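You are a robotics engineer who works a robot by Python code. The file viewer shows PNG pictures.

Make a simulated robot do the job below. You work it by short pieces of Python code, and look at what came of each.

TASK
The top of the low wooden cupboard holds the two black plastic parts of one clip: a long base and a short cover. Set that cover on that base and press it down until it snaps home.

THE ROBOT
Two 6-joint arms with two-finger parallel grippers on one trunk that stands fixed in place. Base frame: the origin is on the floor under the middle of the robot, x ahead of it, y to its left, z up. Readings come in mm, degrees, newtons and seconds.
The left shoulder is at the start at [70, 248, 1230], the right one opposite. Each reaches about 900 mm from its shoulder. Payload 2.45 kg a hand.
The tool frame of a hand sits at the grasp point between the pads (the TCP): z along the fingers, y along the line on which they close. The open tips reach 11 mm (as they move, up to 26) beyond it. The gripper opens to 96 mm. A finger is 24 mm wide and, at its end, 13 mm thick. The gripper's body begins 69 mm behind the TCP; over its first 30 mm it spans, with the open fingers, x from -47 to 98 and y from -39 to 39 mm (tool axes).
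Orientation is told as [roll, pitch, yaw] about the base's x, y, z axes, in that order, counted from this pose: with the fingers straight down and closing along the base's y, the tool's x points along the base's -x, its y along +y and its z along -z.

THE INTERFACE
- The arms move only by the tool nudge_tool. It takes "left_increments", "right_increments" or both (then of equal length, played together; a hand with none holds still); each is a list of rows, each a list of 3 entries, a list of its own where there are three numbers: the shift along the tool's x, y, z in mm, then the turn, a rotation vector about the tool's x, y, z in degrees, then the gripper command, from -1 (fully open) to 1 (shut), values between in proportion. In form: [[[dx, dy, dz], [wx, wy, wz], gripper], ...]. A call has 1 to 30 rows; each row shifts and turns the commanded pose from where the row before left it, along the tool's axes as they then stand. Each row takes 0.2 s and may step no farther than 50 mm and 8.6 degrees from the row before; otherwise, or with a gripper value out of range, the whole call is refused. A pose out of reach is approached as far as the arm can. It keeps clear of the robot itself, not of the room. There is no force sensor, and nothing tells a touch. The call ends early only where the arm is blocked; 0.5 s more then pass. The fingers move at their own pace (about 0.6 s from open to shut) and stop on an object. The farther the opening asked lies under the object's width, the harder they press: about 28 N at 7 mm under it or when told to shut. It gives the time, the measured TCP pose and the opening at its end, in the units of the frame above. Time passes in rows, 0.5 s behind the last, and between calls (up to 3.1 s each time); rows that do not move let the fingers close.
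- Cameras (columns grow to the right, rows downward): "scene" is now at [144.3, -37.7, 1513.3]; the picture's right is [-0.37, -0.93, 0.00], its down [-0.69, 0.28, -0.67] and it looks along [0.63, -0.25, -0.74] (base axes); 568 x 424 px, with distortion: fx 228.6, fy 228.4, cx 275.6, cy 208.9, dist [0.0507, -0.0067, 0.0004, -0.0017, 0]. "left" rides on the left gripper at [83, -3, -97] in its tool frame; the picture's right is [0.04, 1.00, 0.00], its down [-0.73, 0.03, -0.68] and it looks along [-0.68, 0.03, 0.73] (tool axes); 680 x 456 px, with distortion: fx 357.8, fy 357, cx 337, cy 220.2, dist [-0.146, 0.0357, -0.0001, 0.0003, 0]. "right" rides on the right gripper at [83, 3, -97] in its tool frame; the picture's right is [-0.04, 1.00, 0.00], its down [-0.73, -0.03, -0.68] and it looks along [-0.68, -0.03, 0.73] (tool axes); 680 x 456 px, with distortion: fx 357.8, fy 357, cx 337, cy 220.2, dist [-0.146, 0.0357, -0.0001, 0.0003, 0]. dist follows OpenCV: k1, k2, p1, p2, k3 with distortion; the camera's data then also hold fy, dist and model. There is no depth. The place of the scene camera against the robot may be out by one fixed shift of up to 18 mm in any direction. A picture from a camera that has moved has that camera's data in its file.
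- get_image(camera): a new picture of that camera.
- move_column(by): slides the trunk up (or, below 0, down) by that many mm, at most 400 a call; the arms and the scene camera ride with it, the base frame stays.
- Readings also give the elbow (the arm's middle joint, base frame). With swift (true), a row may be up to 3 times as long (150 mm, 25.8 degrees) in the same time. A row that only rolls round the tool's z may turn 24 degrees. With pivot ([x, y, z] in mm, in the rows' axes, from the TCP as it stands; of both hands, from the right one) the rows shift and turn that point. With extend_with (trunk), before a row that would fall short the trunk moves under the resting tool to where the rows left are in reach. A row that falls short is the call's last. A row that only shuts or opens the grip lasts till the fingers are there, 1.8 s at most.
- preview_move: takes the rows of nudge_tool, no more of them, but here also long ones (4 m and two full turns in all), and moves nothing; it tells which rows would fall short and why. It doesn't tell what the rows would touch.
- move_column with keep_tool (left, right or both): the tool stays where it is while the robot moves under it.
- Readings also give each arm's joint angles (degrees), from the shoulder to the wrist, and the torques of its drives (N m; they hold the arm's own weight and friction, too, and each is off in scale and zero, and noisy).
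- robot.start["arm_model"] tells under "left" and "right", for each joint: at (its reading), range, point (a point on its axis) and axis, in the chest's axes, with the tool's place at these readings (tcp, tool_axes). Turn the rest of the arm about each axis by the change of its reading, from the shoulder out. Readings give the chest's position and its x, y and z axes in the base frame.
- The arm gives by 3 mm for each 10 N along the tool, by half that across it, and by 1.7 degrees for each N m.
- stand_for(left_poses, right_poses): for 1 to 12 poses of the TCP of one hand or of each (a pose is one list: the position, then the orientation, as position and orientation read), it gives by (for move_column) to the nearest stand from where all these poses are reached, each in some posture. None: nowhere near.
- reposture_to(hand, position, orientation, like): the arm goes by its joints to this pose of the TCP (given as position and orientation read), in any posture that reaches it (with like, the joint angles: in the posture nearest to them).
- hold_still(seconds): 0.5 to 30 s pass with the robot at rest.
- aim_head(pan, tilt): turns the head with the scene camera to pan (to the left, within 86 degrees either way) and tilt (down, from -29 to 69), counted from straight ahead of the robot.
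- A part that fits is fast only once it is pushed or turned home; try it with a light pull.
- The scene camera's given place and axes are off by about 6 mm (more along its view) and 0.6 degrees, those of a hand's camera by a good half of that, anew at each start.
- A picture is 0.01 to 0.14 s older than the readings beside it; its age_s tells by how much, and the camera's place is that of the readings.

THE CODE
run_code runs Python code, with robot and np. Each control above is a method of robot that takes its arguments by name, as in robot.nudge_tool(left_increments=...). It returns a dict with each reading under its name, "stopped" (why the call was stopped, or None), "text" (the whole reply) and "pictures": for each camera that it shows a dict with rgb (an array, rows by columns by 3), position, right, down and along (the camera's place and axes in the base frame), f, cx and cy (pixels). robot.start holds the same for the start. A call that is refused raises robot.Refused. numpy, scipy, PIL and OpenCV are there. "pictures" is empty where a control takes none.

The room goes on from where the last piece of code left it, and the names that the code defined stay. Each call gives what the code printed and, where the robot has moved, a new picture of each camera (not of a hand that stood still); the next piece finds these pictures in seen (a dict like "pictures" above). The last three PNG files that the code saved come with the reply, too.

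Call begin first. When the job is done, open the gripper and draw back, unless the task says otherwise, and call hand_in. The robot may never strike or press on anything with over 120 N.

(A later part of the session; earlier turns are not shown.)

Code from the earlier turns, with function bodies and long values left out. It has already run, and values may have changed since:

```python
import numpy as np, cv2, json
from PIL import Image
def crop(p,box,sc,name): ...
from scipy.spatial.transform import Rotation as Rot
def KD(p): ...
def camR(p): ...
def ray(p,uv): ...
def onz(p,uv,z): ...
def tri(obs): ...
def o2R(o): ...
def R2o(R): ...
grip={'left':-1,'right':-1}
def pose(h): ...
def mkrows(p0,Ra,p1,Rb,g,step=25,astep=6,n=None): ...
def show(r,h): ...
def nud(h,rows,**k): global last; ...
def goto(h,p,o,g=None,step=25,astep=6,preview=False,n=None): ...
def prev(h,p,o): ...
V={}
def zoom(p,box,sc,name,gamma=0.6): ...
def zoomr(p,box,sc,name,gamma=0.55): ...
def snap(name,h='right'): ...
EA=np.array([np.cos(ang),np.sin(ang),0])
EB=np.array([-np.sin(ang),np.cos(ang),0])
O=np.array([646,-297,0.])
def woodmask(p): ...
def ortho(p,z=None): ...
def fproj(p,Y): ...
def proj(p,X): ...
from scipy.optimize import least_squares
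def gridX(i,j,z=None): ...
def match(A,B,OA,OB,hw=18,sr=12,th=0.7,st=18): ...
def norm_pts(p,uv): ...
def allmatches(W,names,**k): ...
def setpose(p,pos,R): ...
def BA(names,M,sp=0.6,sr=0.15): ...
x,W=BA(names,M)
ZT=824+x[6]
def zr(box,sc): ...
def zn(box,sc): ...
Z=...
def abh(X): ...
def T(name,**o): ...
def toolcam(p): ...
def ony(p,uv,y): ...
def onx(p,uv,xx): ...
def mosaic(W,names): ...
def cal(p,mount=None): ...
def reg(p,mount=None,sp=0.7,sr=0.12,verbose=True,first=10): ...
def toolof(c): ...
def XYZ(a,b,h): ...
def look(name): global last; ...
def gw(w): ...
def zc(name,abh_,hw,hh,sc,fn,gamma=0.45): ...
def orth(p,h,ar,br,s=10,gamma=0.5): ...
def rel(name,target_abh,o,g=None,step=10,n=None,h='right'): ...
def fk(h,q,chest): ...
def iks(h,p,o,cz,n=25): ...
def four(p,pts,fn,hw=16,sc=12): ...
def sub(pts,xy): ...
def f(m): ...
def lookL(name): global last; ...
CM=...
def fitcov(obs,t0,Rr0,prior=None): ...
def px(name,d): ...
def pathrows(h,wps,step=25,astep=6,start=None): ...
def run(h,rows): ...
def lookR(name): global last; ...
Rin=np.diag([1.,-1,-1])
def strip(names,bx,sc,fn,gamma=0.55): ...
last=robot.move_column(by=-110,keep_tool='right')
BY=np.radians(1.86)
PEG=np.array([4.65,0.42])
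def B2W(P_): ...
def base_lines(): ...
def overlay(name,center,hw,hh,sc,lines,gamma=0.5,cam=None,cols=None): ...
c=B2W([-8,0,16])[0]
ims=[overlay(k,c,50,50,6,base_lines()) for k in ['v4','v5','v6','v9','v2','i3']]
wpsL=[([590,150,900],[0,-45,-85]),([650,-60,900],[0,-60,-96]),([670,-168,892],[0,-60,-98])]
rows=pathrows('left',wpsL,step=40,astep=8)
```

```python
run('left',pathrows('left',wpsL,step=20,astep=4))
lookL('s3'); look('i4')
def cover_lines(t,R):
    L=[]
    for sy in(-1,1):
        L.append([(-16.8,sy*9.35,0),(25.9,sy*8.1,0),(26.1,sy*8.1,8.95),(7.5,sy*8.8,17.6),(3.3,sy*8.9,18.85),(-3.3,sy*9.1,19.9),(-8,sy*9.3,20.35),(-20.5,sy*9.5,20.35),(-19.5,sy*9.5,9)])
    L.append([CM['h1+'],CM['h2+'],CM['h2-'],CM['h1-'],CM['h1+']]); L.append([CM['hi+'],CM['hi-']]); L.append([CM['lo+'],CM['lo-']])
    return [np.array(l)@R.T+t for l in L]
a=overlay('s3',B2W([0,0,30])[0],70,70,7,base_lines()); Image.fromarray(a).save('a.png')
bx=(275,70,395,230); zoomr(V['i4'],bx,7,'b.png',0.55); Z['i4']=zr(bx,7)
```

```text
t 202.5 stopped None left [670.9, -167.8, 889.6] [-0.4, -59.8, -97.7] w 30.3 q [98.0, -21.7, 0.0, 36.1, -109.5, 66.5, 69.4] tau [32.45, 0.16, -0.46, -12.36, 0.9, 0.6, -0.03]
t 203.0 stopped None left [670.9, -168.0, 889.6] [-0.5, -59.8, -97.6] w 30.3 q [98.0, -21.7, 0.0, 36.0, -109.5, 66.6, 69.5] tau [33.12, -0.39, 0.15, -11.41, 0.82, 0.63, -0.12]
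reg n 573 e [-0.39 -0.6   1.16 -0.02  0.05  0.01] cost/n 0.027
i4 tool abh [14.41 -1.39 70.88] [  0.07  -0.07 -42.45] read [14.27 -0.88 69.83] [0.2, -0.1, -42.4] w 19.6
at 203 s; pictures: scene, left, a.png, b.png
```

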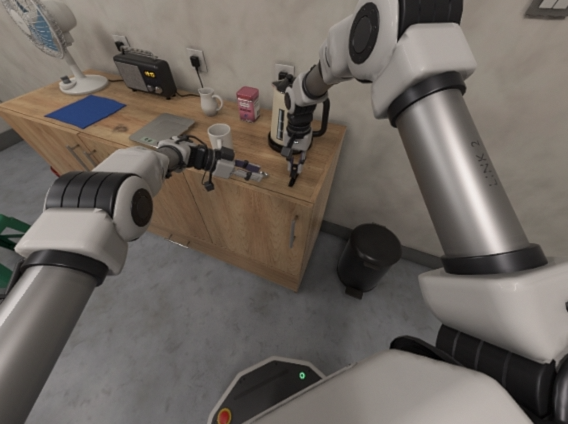

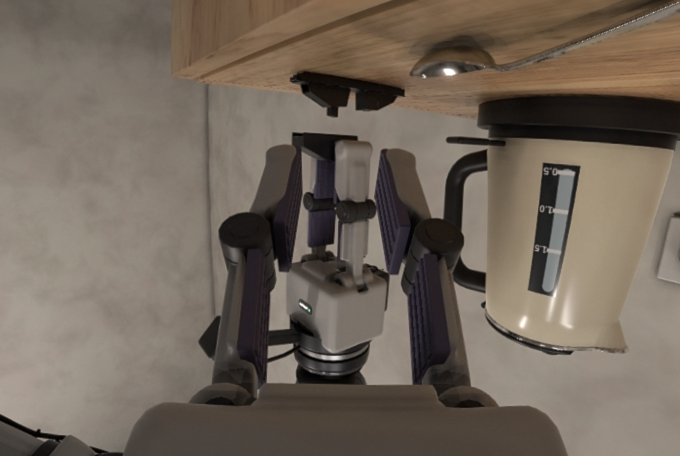

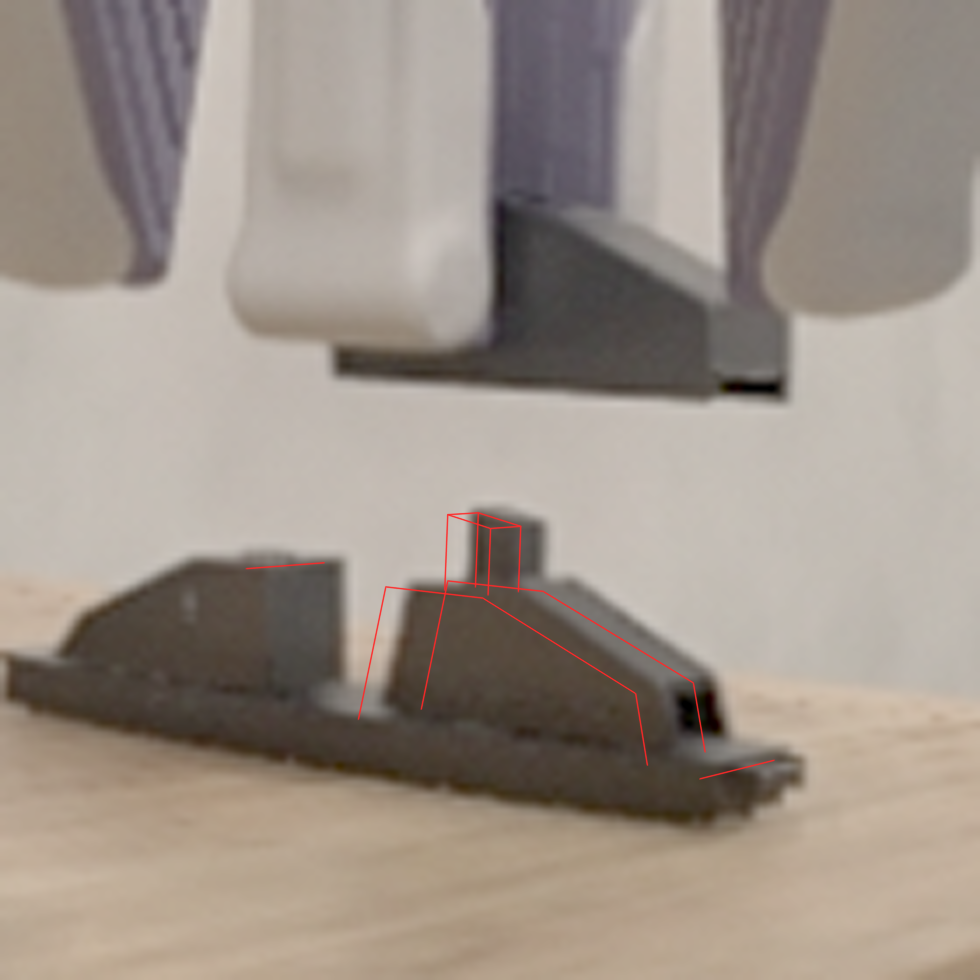

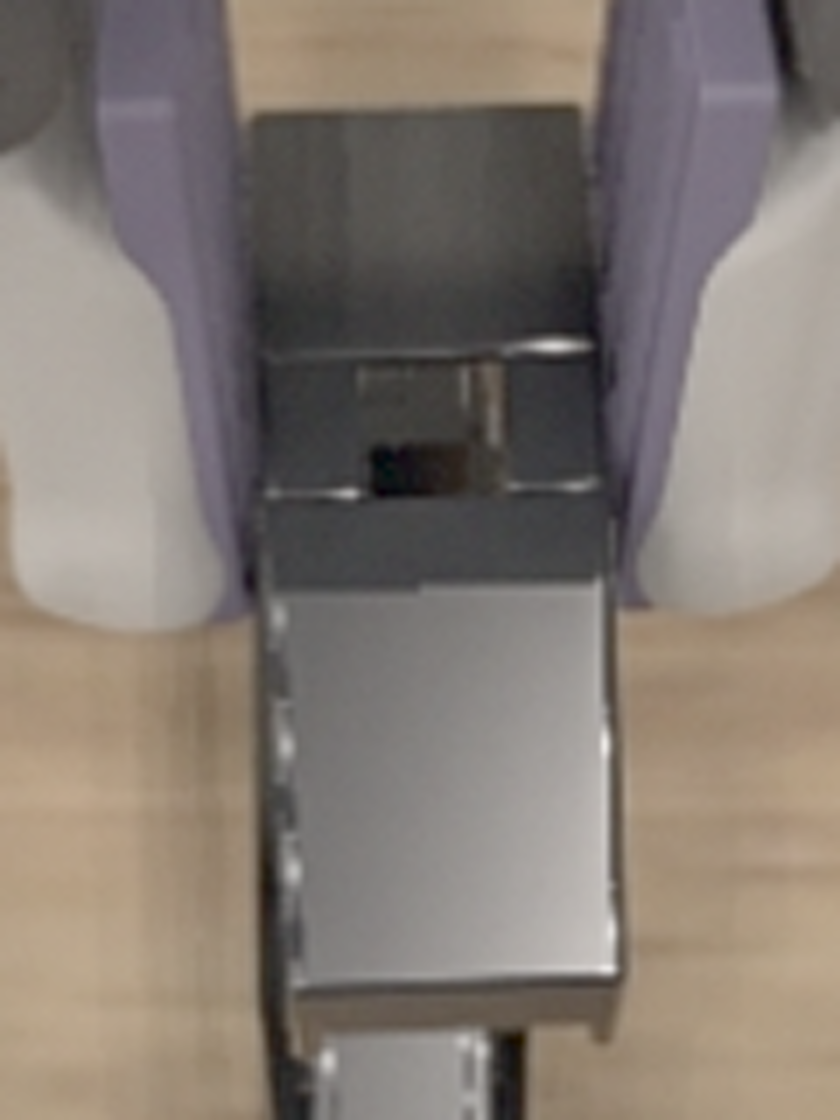

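```python
BP=np.array([(2.6,2.6,27.05),(-2.6,-2.6,26.1),(7.9,5.2,19.7),(-21.3,-5.2,12.6),(25,-6.4,20),(25,6.4,20),(-29.3,-6.9,6.1)])
Buv=np.array([Z['s3'](*q) for q in [(471,510),(547,520),(409,583),(717,675),(344,558),(270,563),(800,755)]])
def pnp(c0,X,uv,sp=2.0,sr=0.3):
    def mk(e): return setpose(c0,c0['position']+e[:3],Rot.from_rotvec(np.radians(e[3:])).as_matrix()@camR(c0))
    s=least_squares(lambda e:np.r_[(proj(mk(e),X)-uv).ravel()/0.3,e[:3]/sp,e[3:]/sr],np.zeros(6)); print('pnp',s.x,s.fun[:-6]*0.3); return mk(s.x)
W['s3']=pnp(W['s3'],B2W(BP),Buv)
oL=px('s3',{'lb-':(709,401),'lb+':(789,403),'lo-':(708,308),'fo-':(333,378)})
oR=px('i4',{'hi-':(248,115),'hi+':(583,105),'lo-':(293,989),'lo+':(626,977),'lb-':(299,1057),'lb+':(615,1043),'h1-':(356,361),'h1+':(506,356),'h2-':(361,498),'h2+':(510,493)})
RCOV=Rot.from_euler('z',-44.3+1.86+180,degrees=True).as_matrix()
def base_rel(t,R):
    d=abh(t); c,s_=np.cos(BY),np.sin(BY); da,db=d[0]-PEG[0],d[1]-PEG[1]
    hole=abh(t+R@[0,0,19.4]); ha,hb=hole[0]-PEG[0],hole[1]-PEG[1]
    print('origin x,y,h',np.array([c*da+s_*db,-s_*da+c*db,d[2]]),'hole x,y',np.array([c*ha+s_*hb,-s_*ha+c*hb]),'rpy',Rot.from_matrix(RCOV.T@R).as_euler('xyz',degrees=True))
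pt,Rt=toolof(W['i4'])
for obs in ([(W['i4'],oR)],[(W['i4'],oR),(W['s3'],oL)]):
    t,R=fitcov(obs,XYZ(5,-1,39),RCOV); base_rel(t,R); TG,RG=Rt.T@(t-pt),Rt.T@R; print('in tool',TG,Rot.from_matrix(RG@Rin.T).as_rotvec(degrees=True))
a=overlay('s3',B2W([0,0,30])[0],60,60,8,base_lines()+cover_lines(t,R)); Image.fromarray(a).save('a.png')
a=overlay('i4',t+R@[3,0,13],60,80,7,cover_lines(t,R)); Image.fromarray(a).save('b.png')
```

```text
pnp [ 1.92 -0.54 -0.49  0.02 -0.06  0.08] [-0.05  0.12  0.39 -0.1  -0.06  0.21 -0.16 -0.28 -0.36  0.04  0.18 -0.1
  0.07  0.11]
rms px 0.73 sd [0.14 0.15 0.2  0.41 0.4  0.22]
origin x,y,h [ 0.85 -2.66 38.82] hole x,y [ 0.36 -2.52] rpy [0.42 1.44 0.26]
in tool [ 8.89 -0.58 32.05] [ 0.49 -1.37 -0.26]
rms px 0.64 sd [0.08 0.09 0.1  0.32 0.27 0.18]
origin x,y,h [ 0.62 -2.63 39.02] hole x,y [ 0.29 -2.52] rpy [0.33 0.96 0.28]
in tool [ 9.12 -0.54 31.86] [ 0.4  -0.89 -0.29]
at 203 s; pictures: a.png, b.png
```

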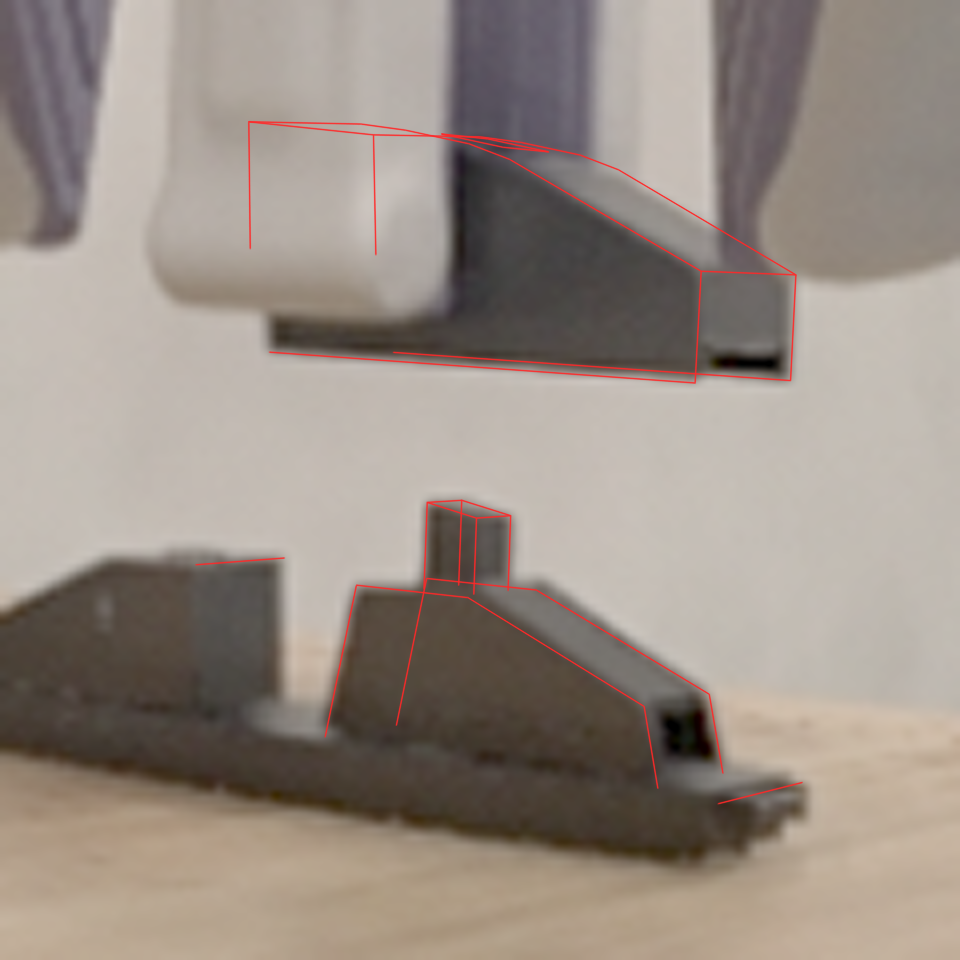

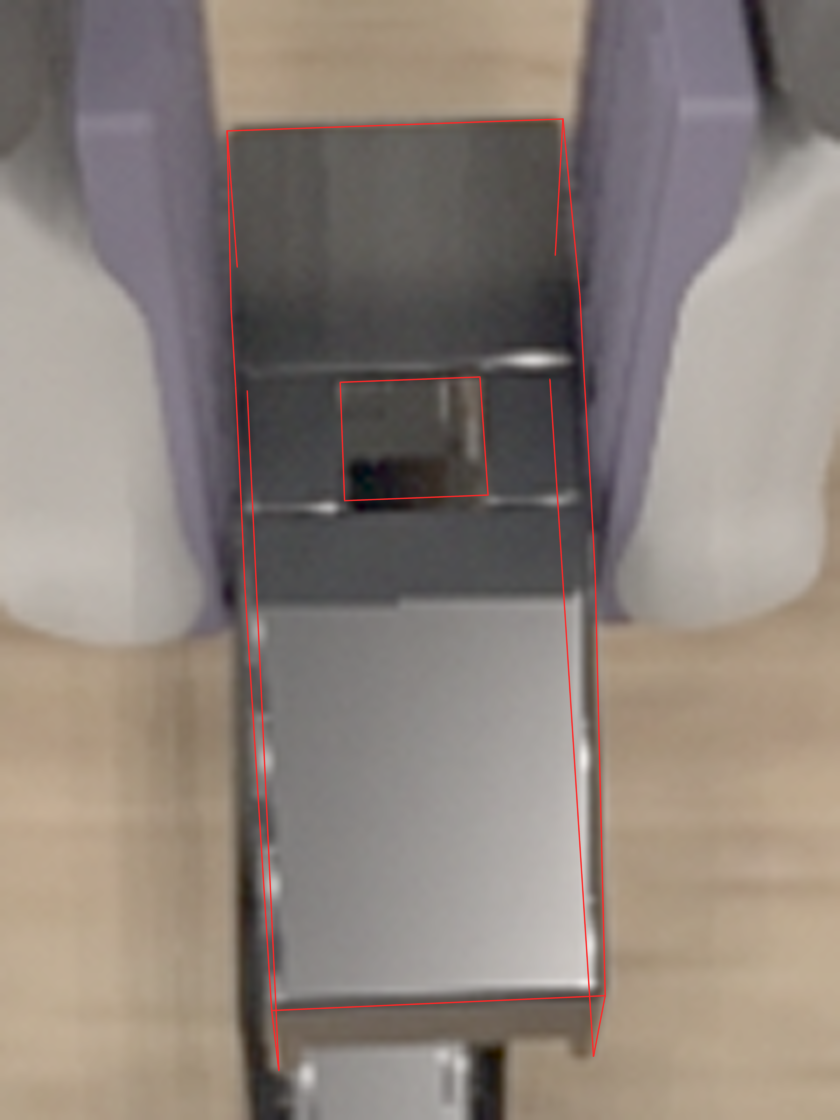

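```python
RG=Rot.from_rotvec([0.25,-0.55,-0.28],degrees=True).as_matrix()@Rin
hole_t=np.array([9.12,-0.54,31.86])+Rot.from_rotvec([0.4,-0.89,-0.29],degrees=True).as_matrix()@Rin@[0.15,0,19.4]
TG=hole_t-RG@[0,0,19.4]; print(TG)
def covnow(name):
    pt,Rt=toolof(W[name]); return pt+Rt@TG,Rt@RG
def step_to(name,h,dx=0,dy=0,step=2.5,rot=True):
    pt,Rt=toolof(W[name]); Rb=RCOV@RG.T if rot else Rt
    if rot: tgt=B2W([dx,dy,h])[0]-Rb@TG
    else: tgt=B2W([dx,dy,h+19.4])[0]-Rb@hole_t
    rows=mkrows(pt,Rt,tgt,Rb,grip['right'],step,2); print('move',Rt.T@(tgt-pt))
    return nud('right',rows)
def check(name,pics=True):
    look(name); t,R=covnow(name); base_rel(t,R)
    if pics:
        snap(name+'L','left'); cam=dict(W['s3']); cam['rgb']=V[name+'L']['rgb']; W[name+'L']=cam
        a=overlay(name+'L',B2W([0,0,22])[0],62,45,9,[],cam=cam); b=overlay(name+'L',B2W([0,0,22])[0],62,45,9,base_lines()+cover_lines(t,R),cam=cam)
        Image.fromarray(np.vstack([a,b])).save('a.png')
        a=overlay(name,t+R@[6,0,10],45,95,7,[]); b=overlay(name,t+R@[6,0,10],45,95,7,base_lines())
        Image.fromarray(np.hstack([a,b])).save('b.png')
step_to('i4',30); check('i5',False)
step_to('i5',29.5); check('i6',False)
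step_to('i6',29); check('i7')
```

```text
[ 9.39 -0.49 31.86]
move [0.01 2.42 9.11]
t 205.5 stopped None right [656.4, -304.1, 881.6] [0.3, 0.8, -43.0] w 19.6 q [122.8, 6.7, 0.0, 74.8, -4.0, -48.1, 40.0] tau [33.91, -1.41, 0.19, -5.5, 0.0, -0.07, -0.19]
reg n 604 e [ 0.67 -2.    0.8   0.09  0.05  0.05] cost/n 0.034
i5 tool abh [13.17  2.73 62.51] [  0.32   0.84 -42.97] read [12.62  2.67 62.03] [0.3, 0.8, -43.0] w 19.6
origin x,y,h [-1.26  1.8  30.79] hole x,y [-1.16  1.78] rpy [-0.07 -0.29 -0.25]
move [-1.13 -1.72  1.21]
t 206.6 stopped None right [656.1, -305.8, 879.0] [0.0, 0.2, -42.5] w 19.6 q [122.8, 6.6, 0.0, 75.0, -4.7, -47.6, 40.0] tau [35.47, -1.21, 0.46, -5.4, -0.09, 0.04, -0.15]
reg n 598 e [0.05 0.96 0.74 0.01 0.02 0.01] cost/n 0.027
i6 tool abh [13.96  1.29 61.14] [  0.04   0.29 -42.46] read [13.44  0.68 59.93] [0.0, 0.1, -42.5] w 19.6
origin x,y,h [-0.21  0.1  29.33] hole x,y [-0.3   0.17] rpy [0.21 0.26 0.26]
move [-0.36 -0.26  0.37]
t 207.7 stopped None right [656.5, -306.1, 879.1] [0.6, 0.4, -43.0] w 19.6 q [122.8, 6.9, 0.0, 75.0, -4.2, -47.5, 40.0] tau [33.72, -0.83, 0.57, -5.7, 0.04, -0.12, -0.08]
reg n 592 e [-1.41  0.43  0.44  0.08 -0.01  0.09] cost/n 0.028
i7 tool abh [14.66  1.03 60.93] [  0.51   0.57 -42.97] read [13.8   0.89 59.93] [0.6, 0.4, -43.0] w 19.6
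origin x,y,h [ 0.32  0.16 29.15] hole x,y [0.32 0.08] rpy [-0.26 -0.01 -0.25]
at 208 s; pictures: scene, right, a.png, b.png
```

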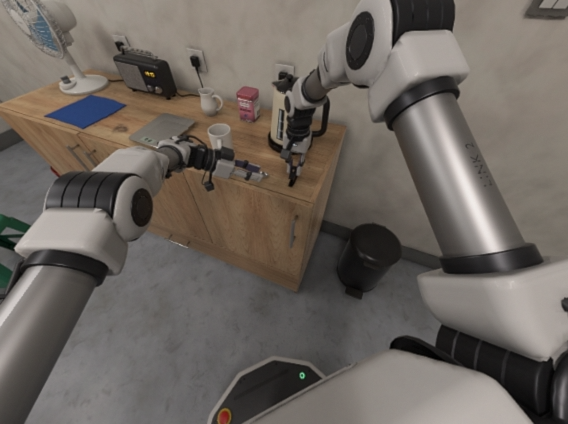

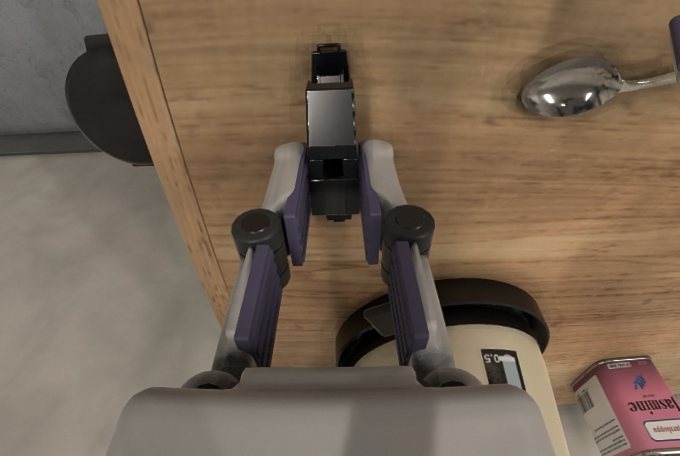

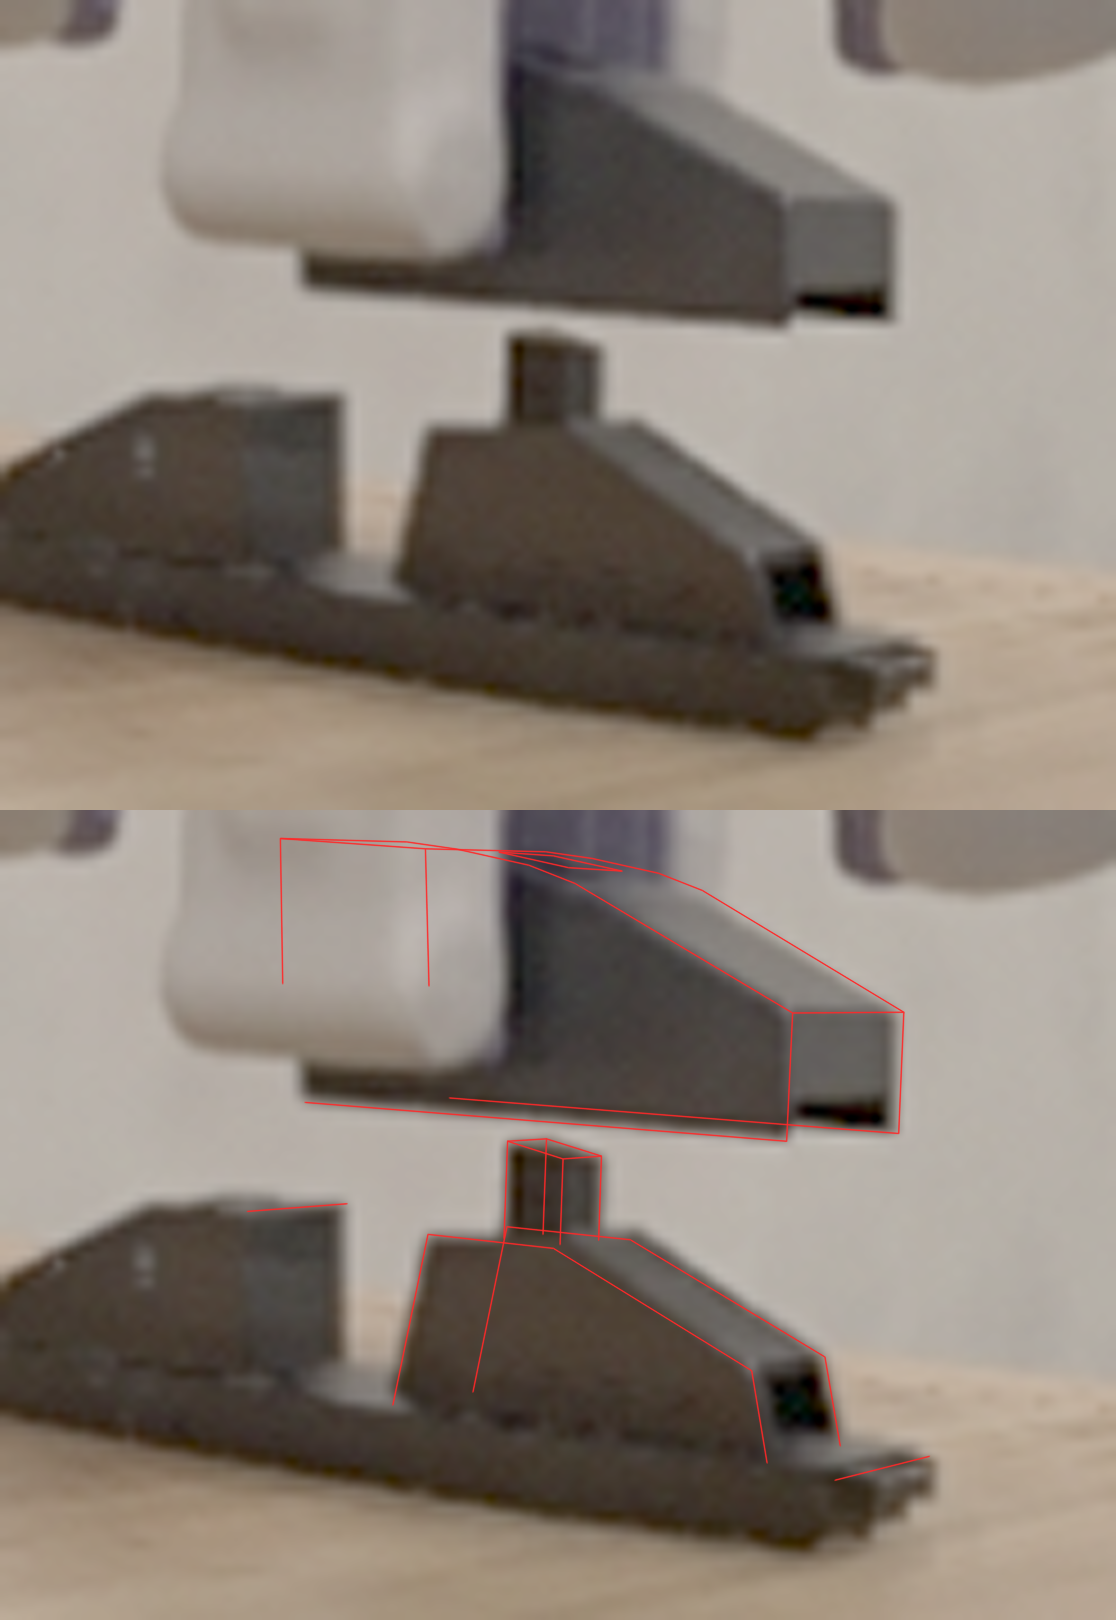

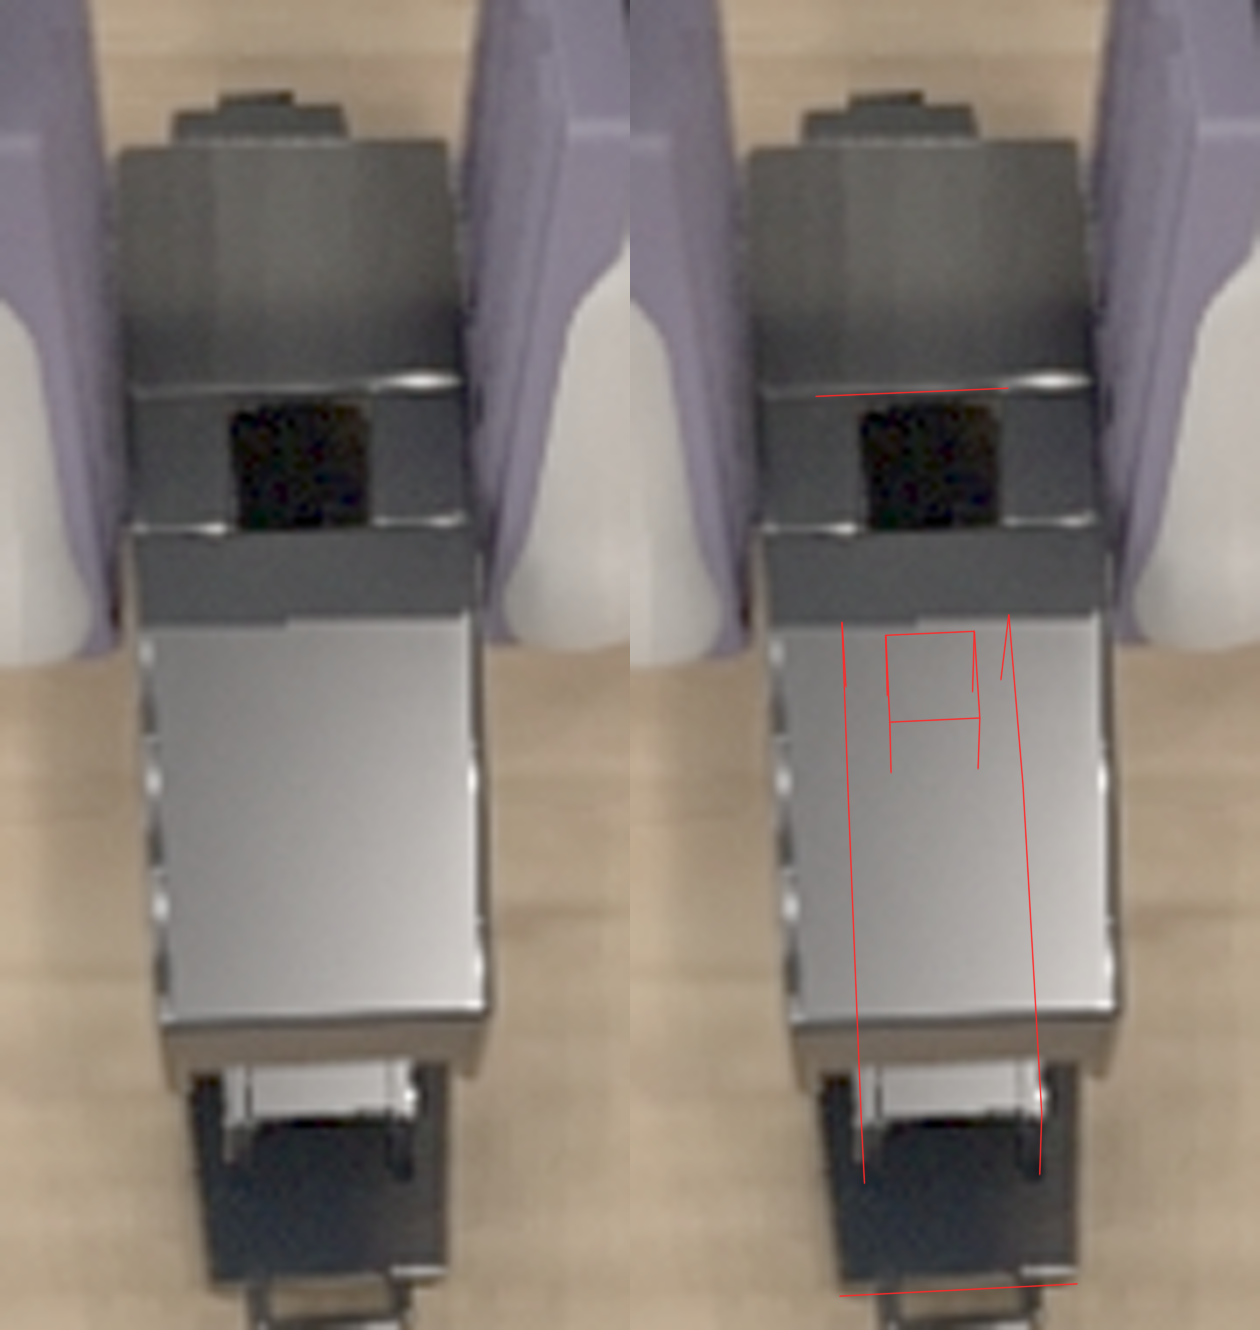

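```python
step_to('i7',21.5,rot=False); check('i8',False)
```

```text
move [ 0.25 -0.15  7.66]
t 209.3 stopped None right [656.3, -305.0, 871.7] [0.6, 0.4, -43.0] w 19.6 q [122.1, 6.9, 0.0, 75.2, -4.1, -46.6, 39.9] tau [34.68, -1.12, 0.45, -5.39, 0.01, 0.02, -0.13]
reg n 587 e [-0.89  0.07  0.19  0.08 -0.03  0.04] cost/n 0.023
i8 tool abh [13.87  0.72 53.59] [  0.5    0.56 -42.97] read [12.96  1.47 52.73] [0.6, 0.4, -43.0] w 19.6
origin x,y,h [-0.48 -0.12 21.82] hole x,y [-0.47 -0.21] rpy [-0.25 -0.01 -0.25]
at 210 s; pictures: scene, right
```

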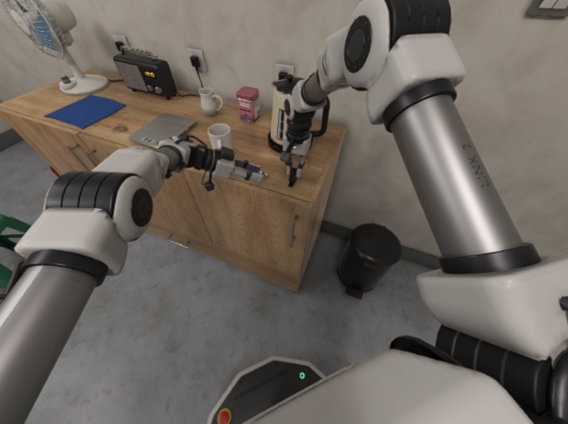

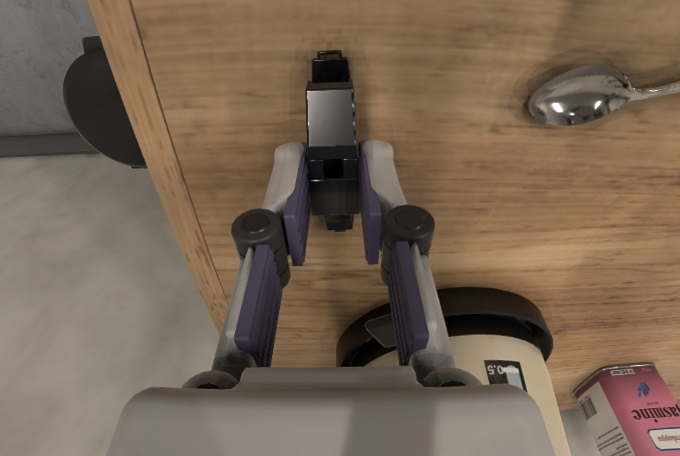

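```python
step_to('i8',16,dx=-0.15,dy=-0.05,rot=False,step=1.5); check('i9')
```

```text
move [-0.38  0.11  5.81]
t 210.9 stopped None right [656.0, -306.3, 865.8] [0.6, 0.4, -43.0] w 19.6 q [121.4, 6.9, 0.0, 74.9, -4.1, -46.2, 39.9] tau [34.68, -1.13, 0.99, -5.42, -0.02, -0.01, -0.15]
reg n 584 e [0.12 1.06 0.69 0.   0.05 0.05] cost/n 0.026
i9 tool abh [14.25  0.93 47.6 ] [  0.5    0.55 -42.96] read [13.58  0.4  46.73] [0.6, 0.4, -43.0] w 19.6
origin x,y,h [-0.08  0.08 15.83] hole x,y [-0.08 -0.01] rpy [-0.25  0.   -0.25]
at 211 s; pictures: scene, right, a.png, b.png
```

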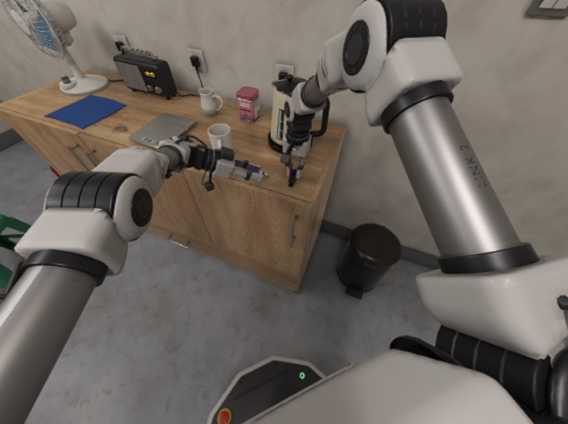

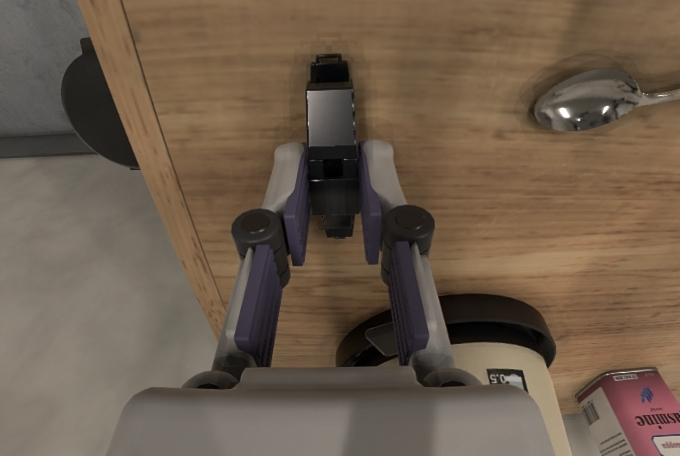

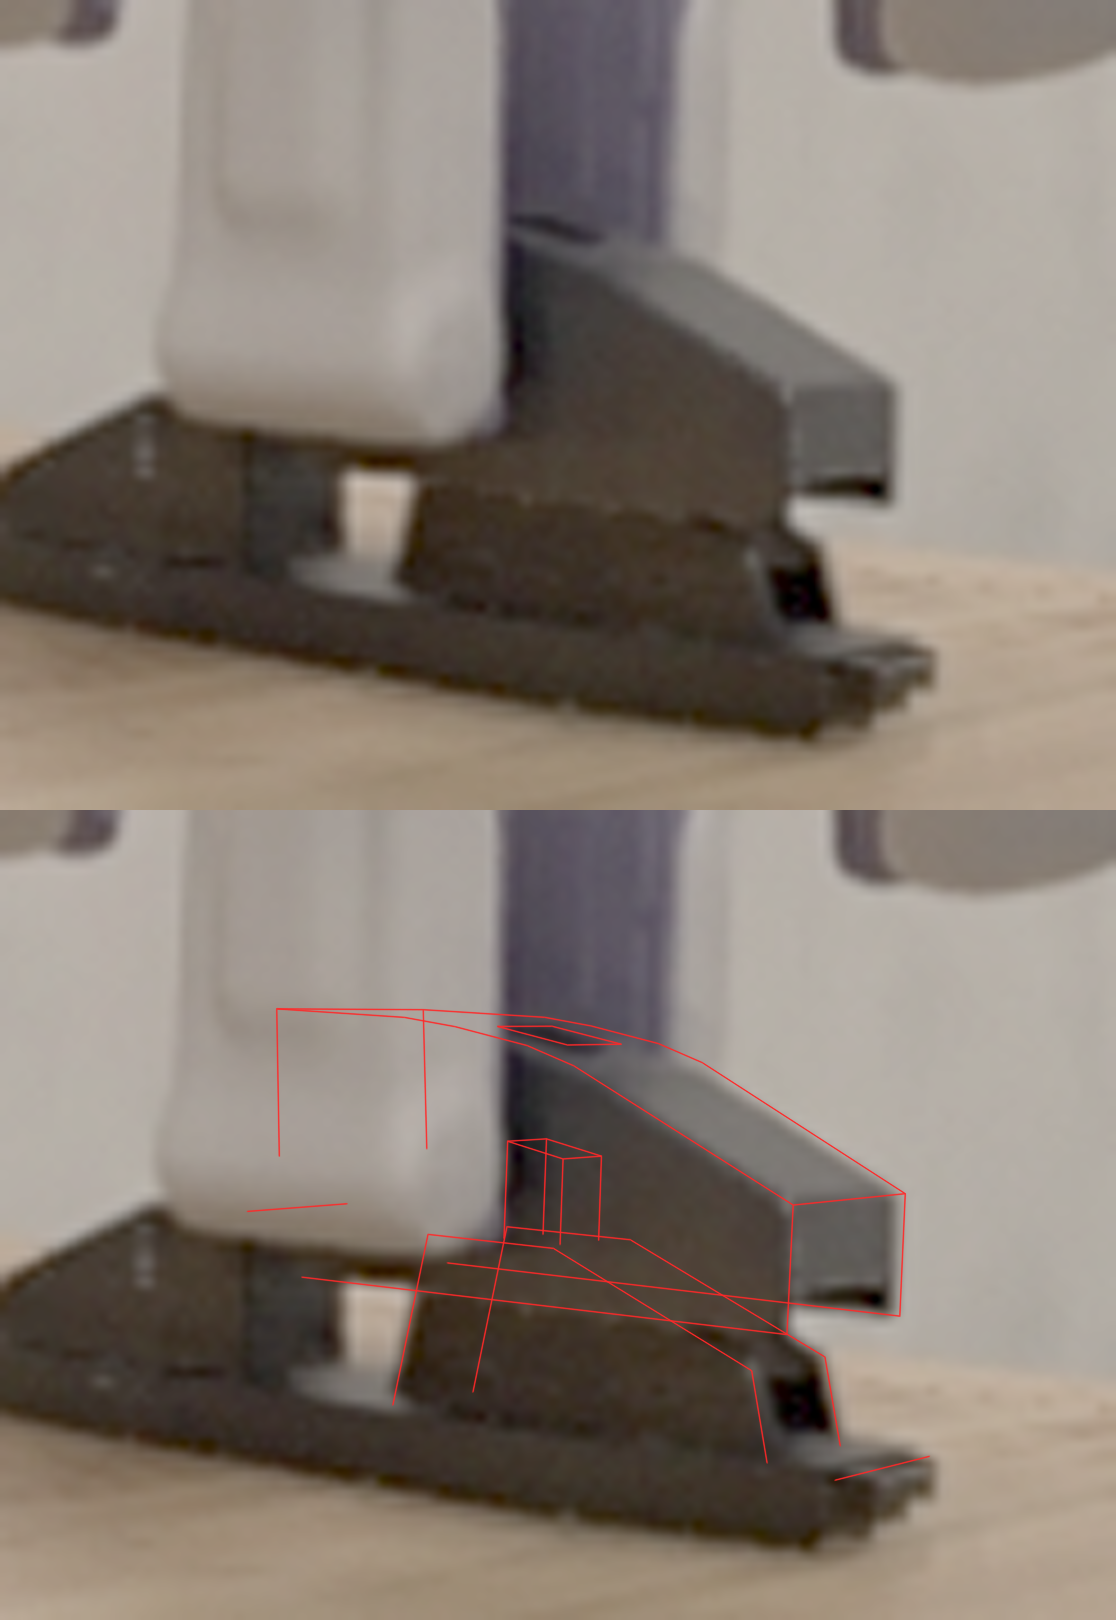

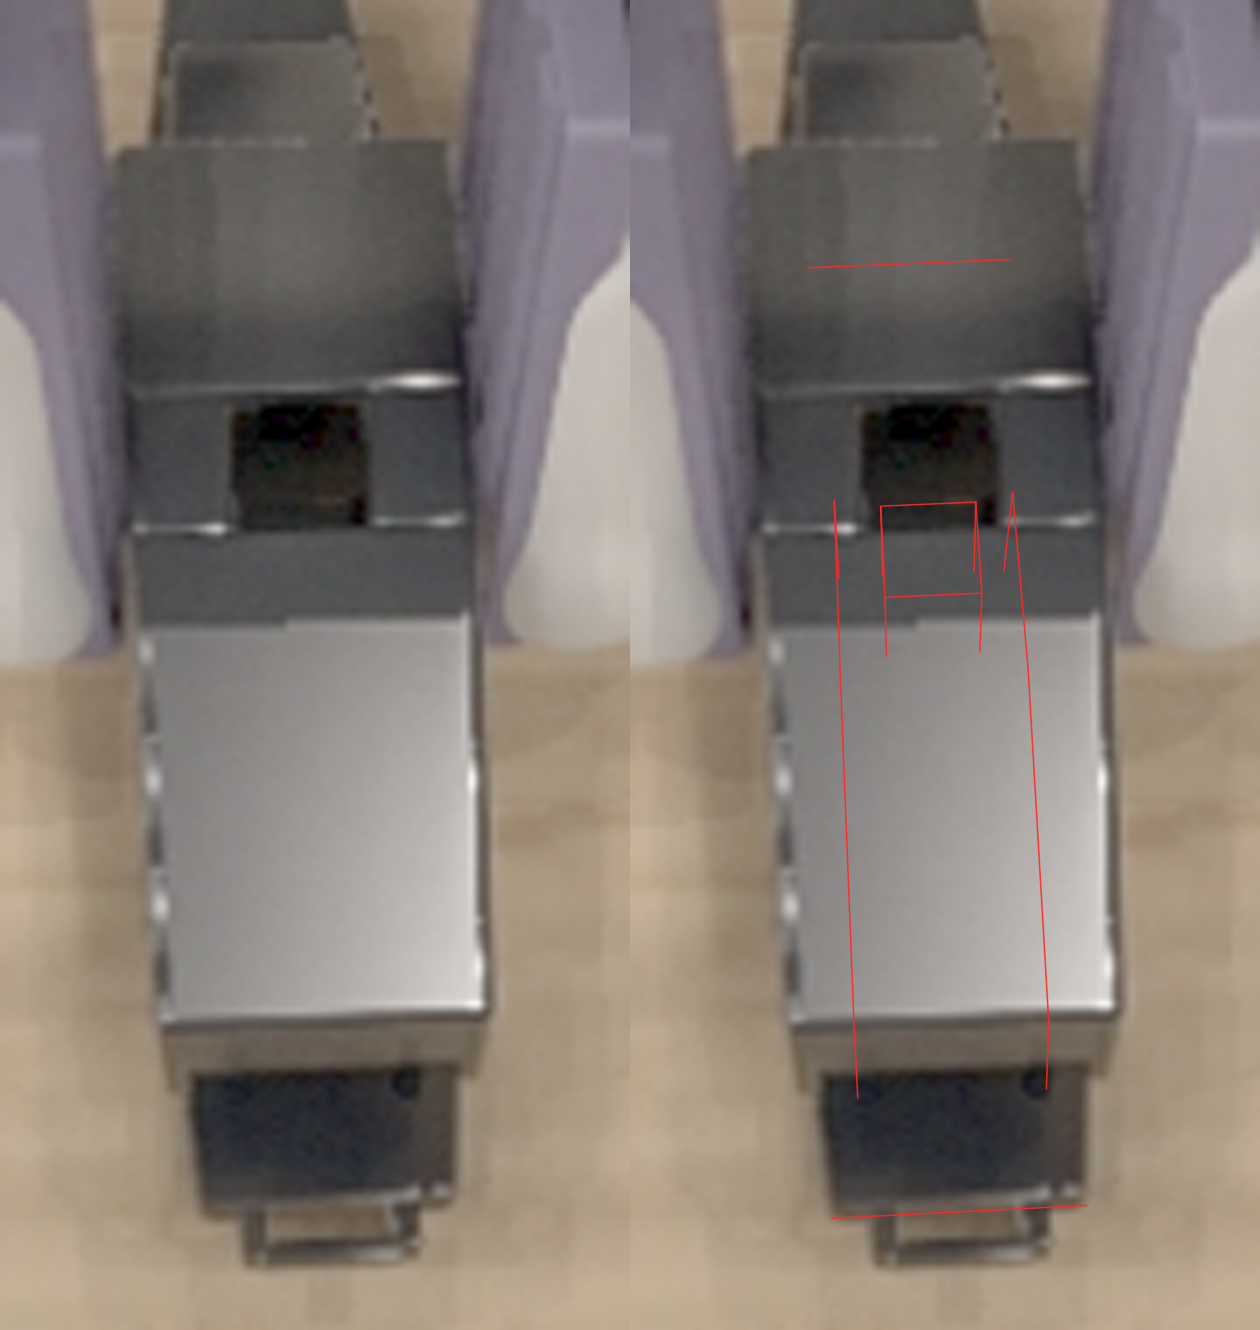

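```python
step_to('i9',11.5,dx=-0.12,dy=0,rot=False,step=1.2); check('i10')
```

```text
move [ 0.   -0.03  4.33]
t 212.5 stopped None right [656.6, -306.1, 862.1] [0.6, 0.4, -43.0] w 19.6 q [120.9, 6.9, 0.0, 74.8, -4.0, -45.9, 39.8] tau [34.21, -0.62, 0.3, -5.82, -0.09, 0.08, -0.24]
reg n 578 e [-0.47 -1.13  1.46  0.08 -0.04  0.02] cost/n 0.03
i10 tool abh [14.62  0.99 43.38] [  0.49   0.54 -42.97] read [14.01  0.82 42.93] [0.6, 0.4, -43.0] w 19.6
origin x,y,h [ 0.3   0.12 11.6 ] hole x,y [0.29 0.04] rpy [-0.25  0.01 -0.25]
at 213 s; pictures: scene, right, a.png, b.png
```

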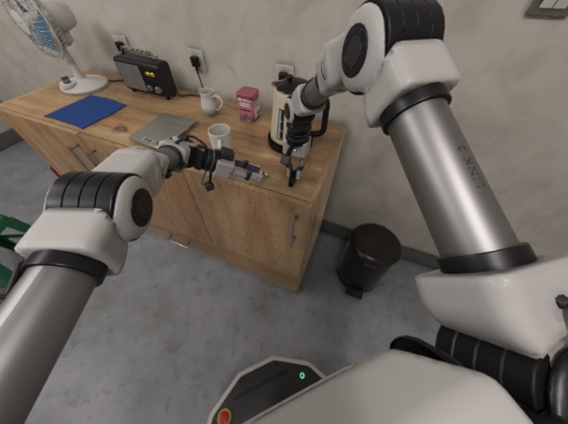

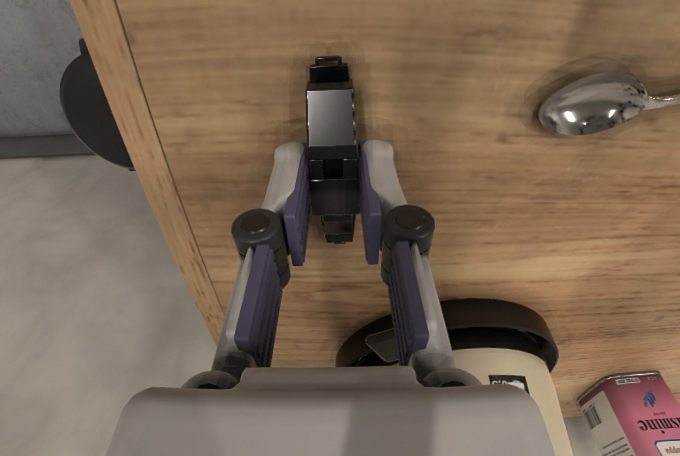

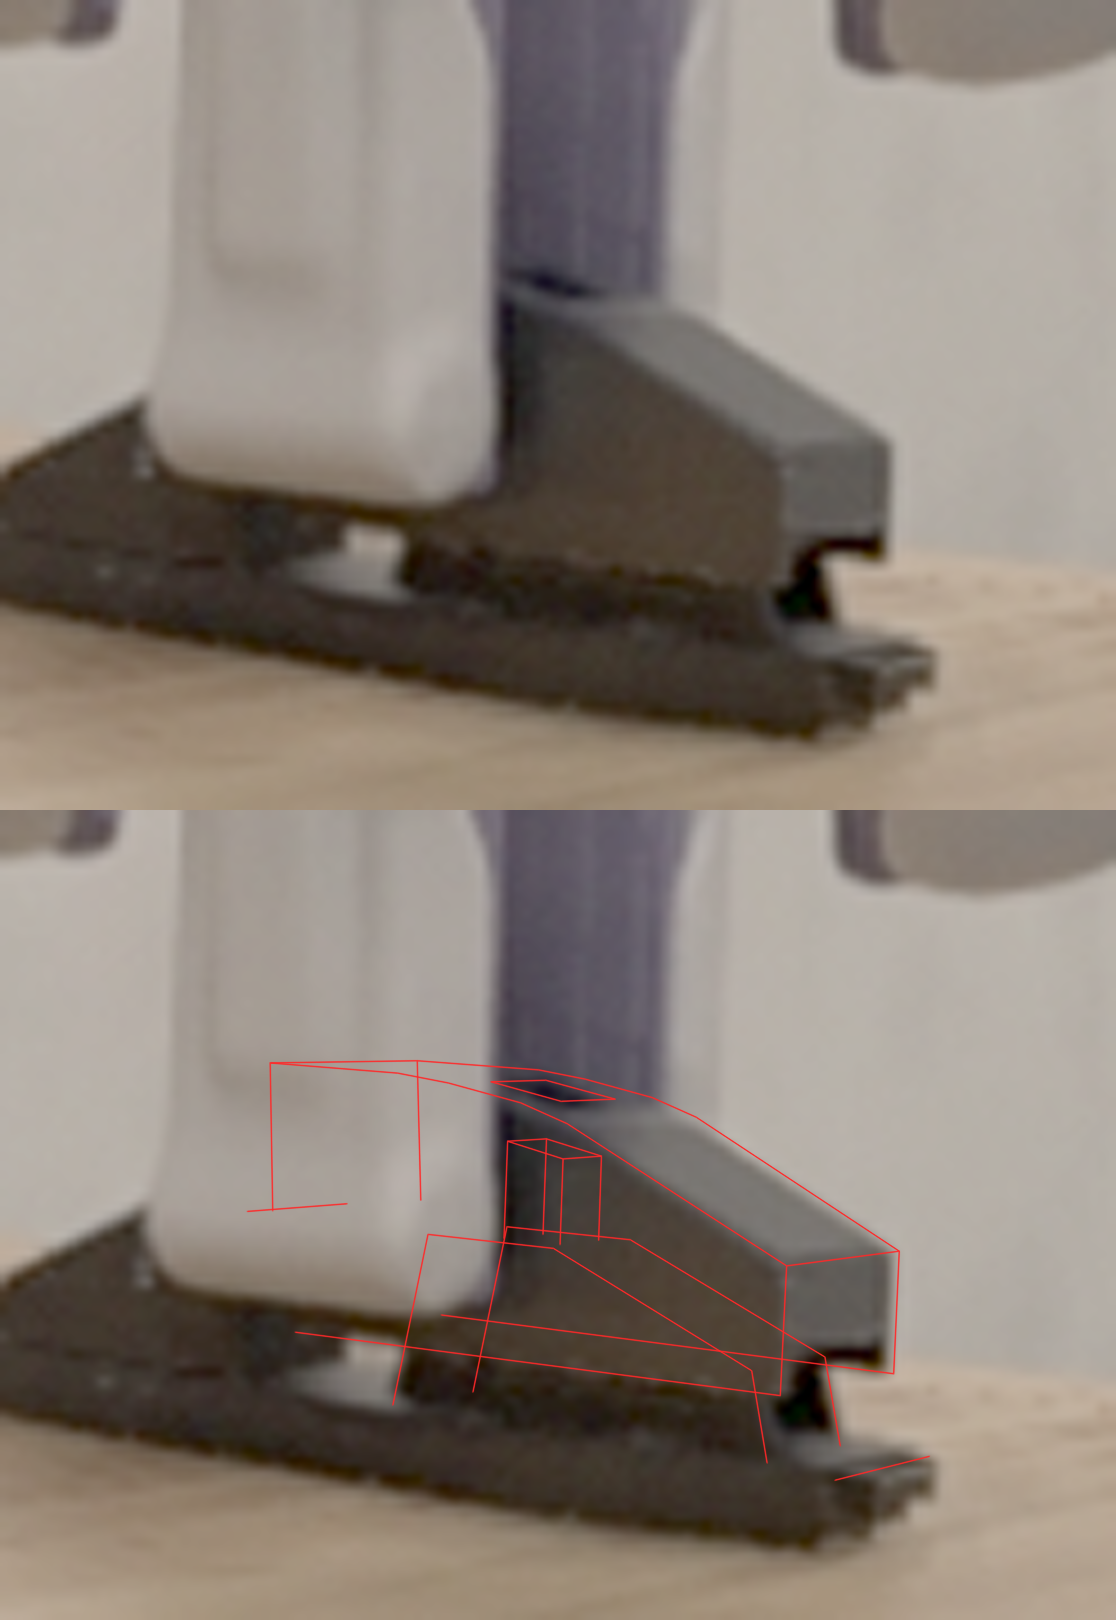

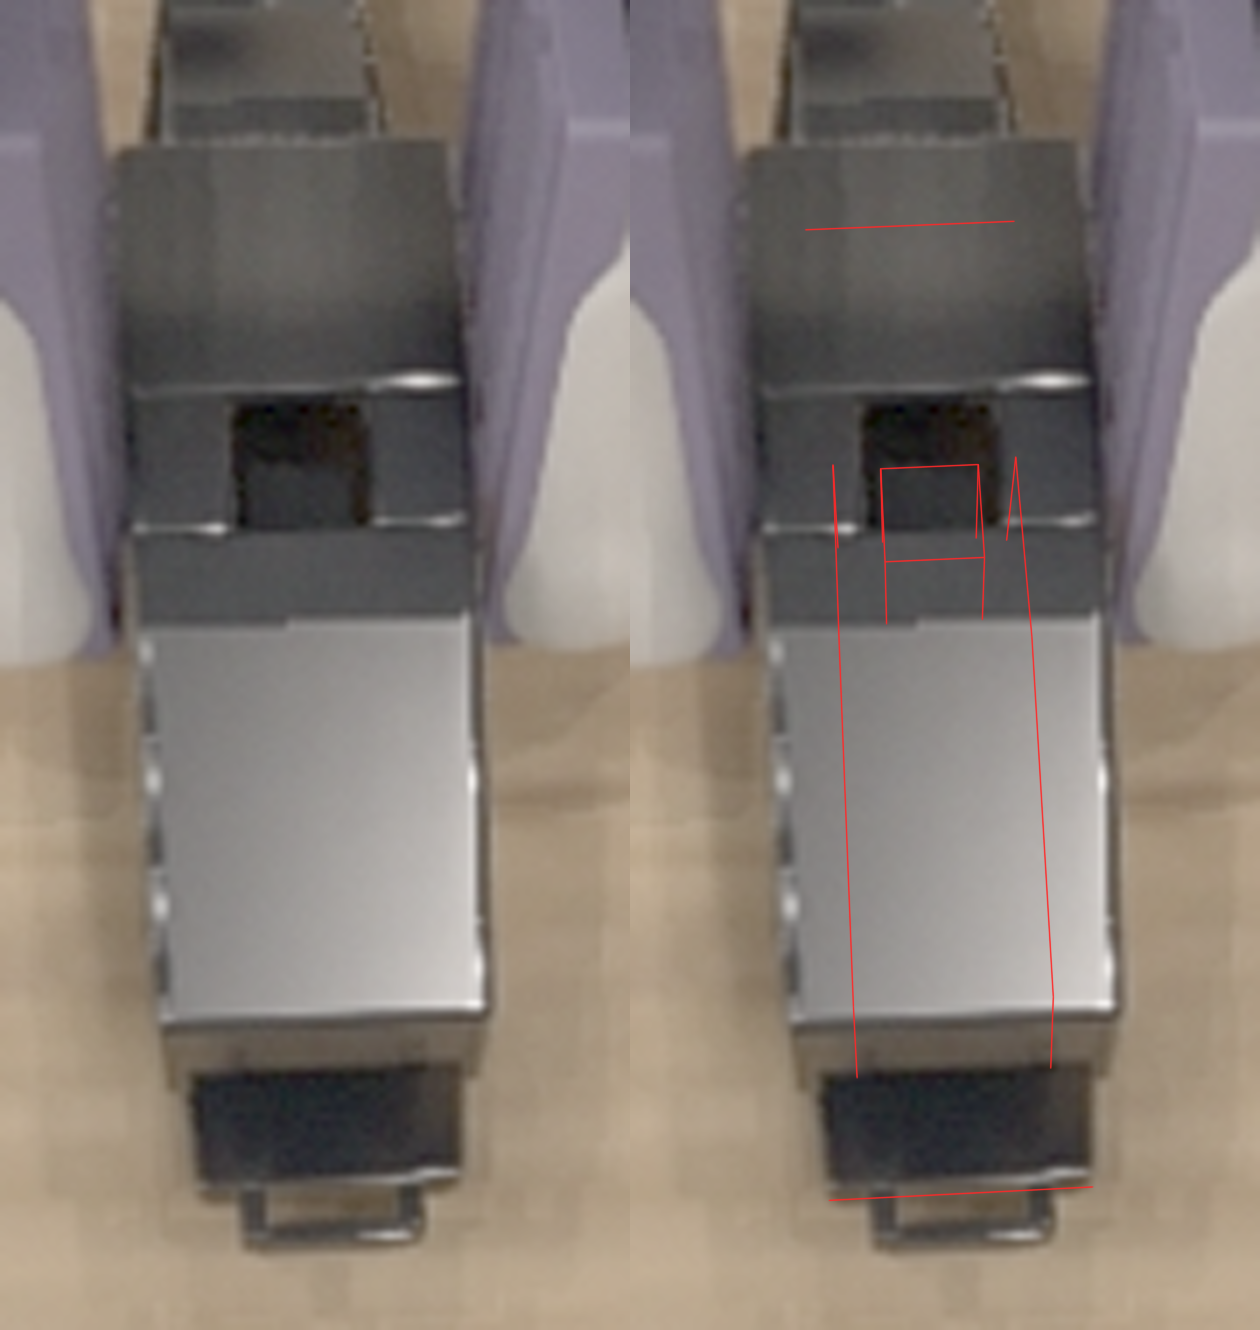

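```python
step_to('i10',9.0,dx=0.1,dy=0.03,rot=False,step=0.8); check('i11')
```

```text
move [ 0.17 -0.03  2.6 ]
t 214.0 stopped None right [655.9, -305.5, 860.0] [0.6, 0.4, -43.0] w 19.6 q [120.7, 6.9, 0.0, 74.7, -4.0, -45.7, 39.8] tau [33.08, -0.38, 0.43, -5.01, -0.1, 0.05, -0.18]
reg n 573 e [-0.95 -0.48  0.95 -0.    0.03  0.13] cost/n 0.03
i11 tool abh [14.71  1.05 41.44] [  0.49   0.56 -42.96] read [13.37  0.76 40.73] [0.6, 0.4, -43.0] w 19.6
origin x,y,h [0.38 0.18 9.67] hole x,y [0.38 0.09] rpy [-0.24 -0.01 -0.24]
at 215 s; pictures: scene, a.png, b.png
```

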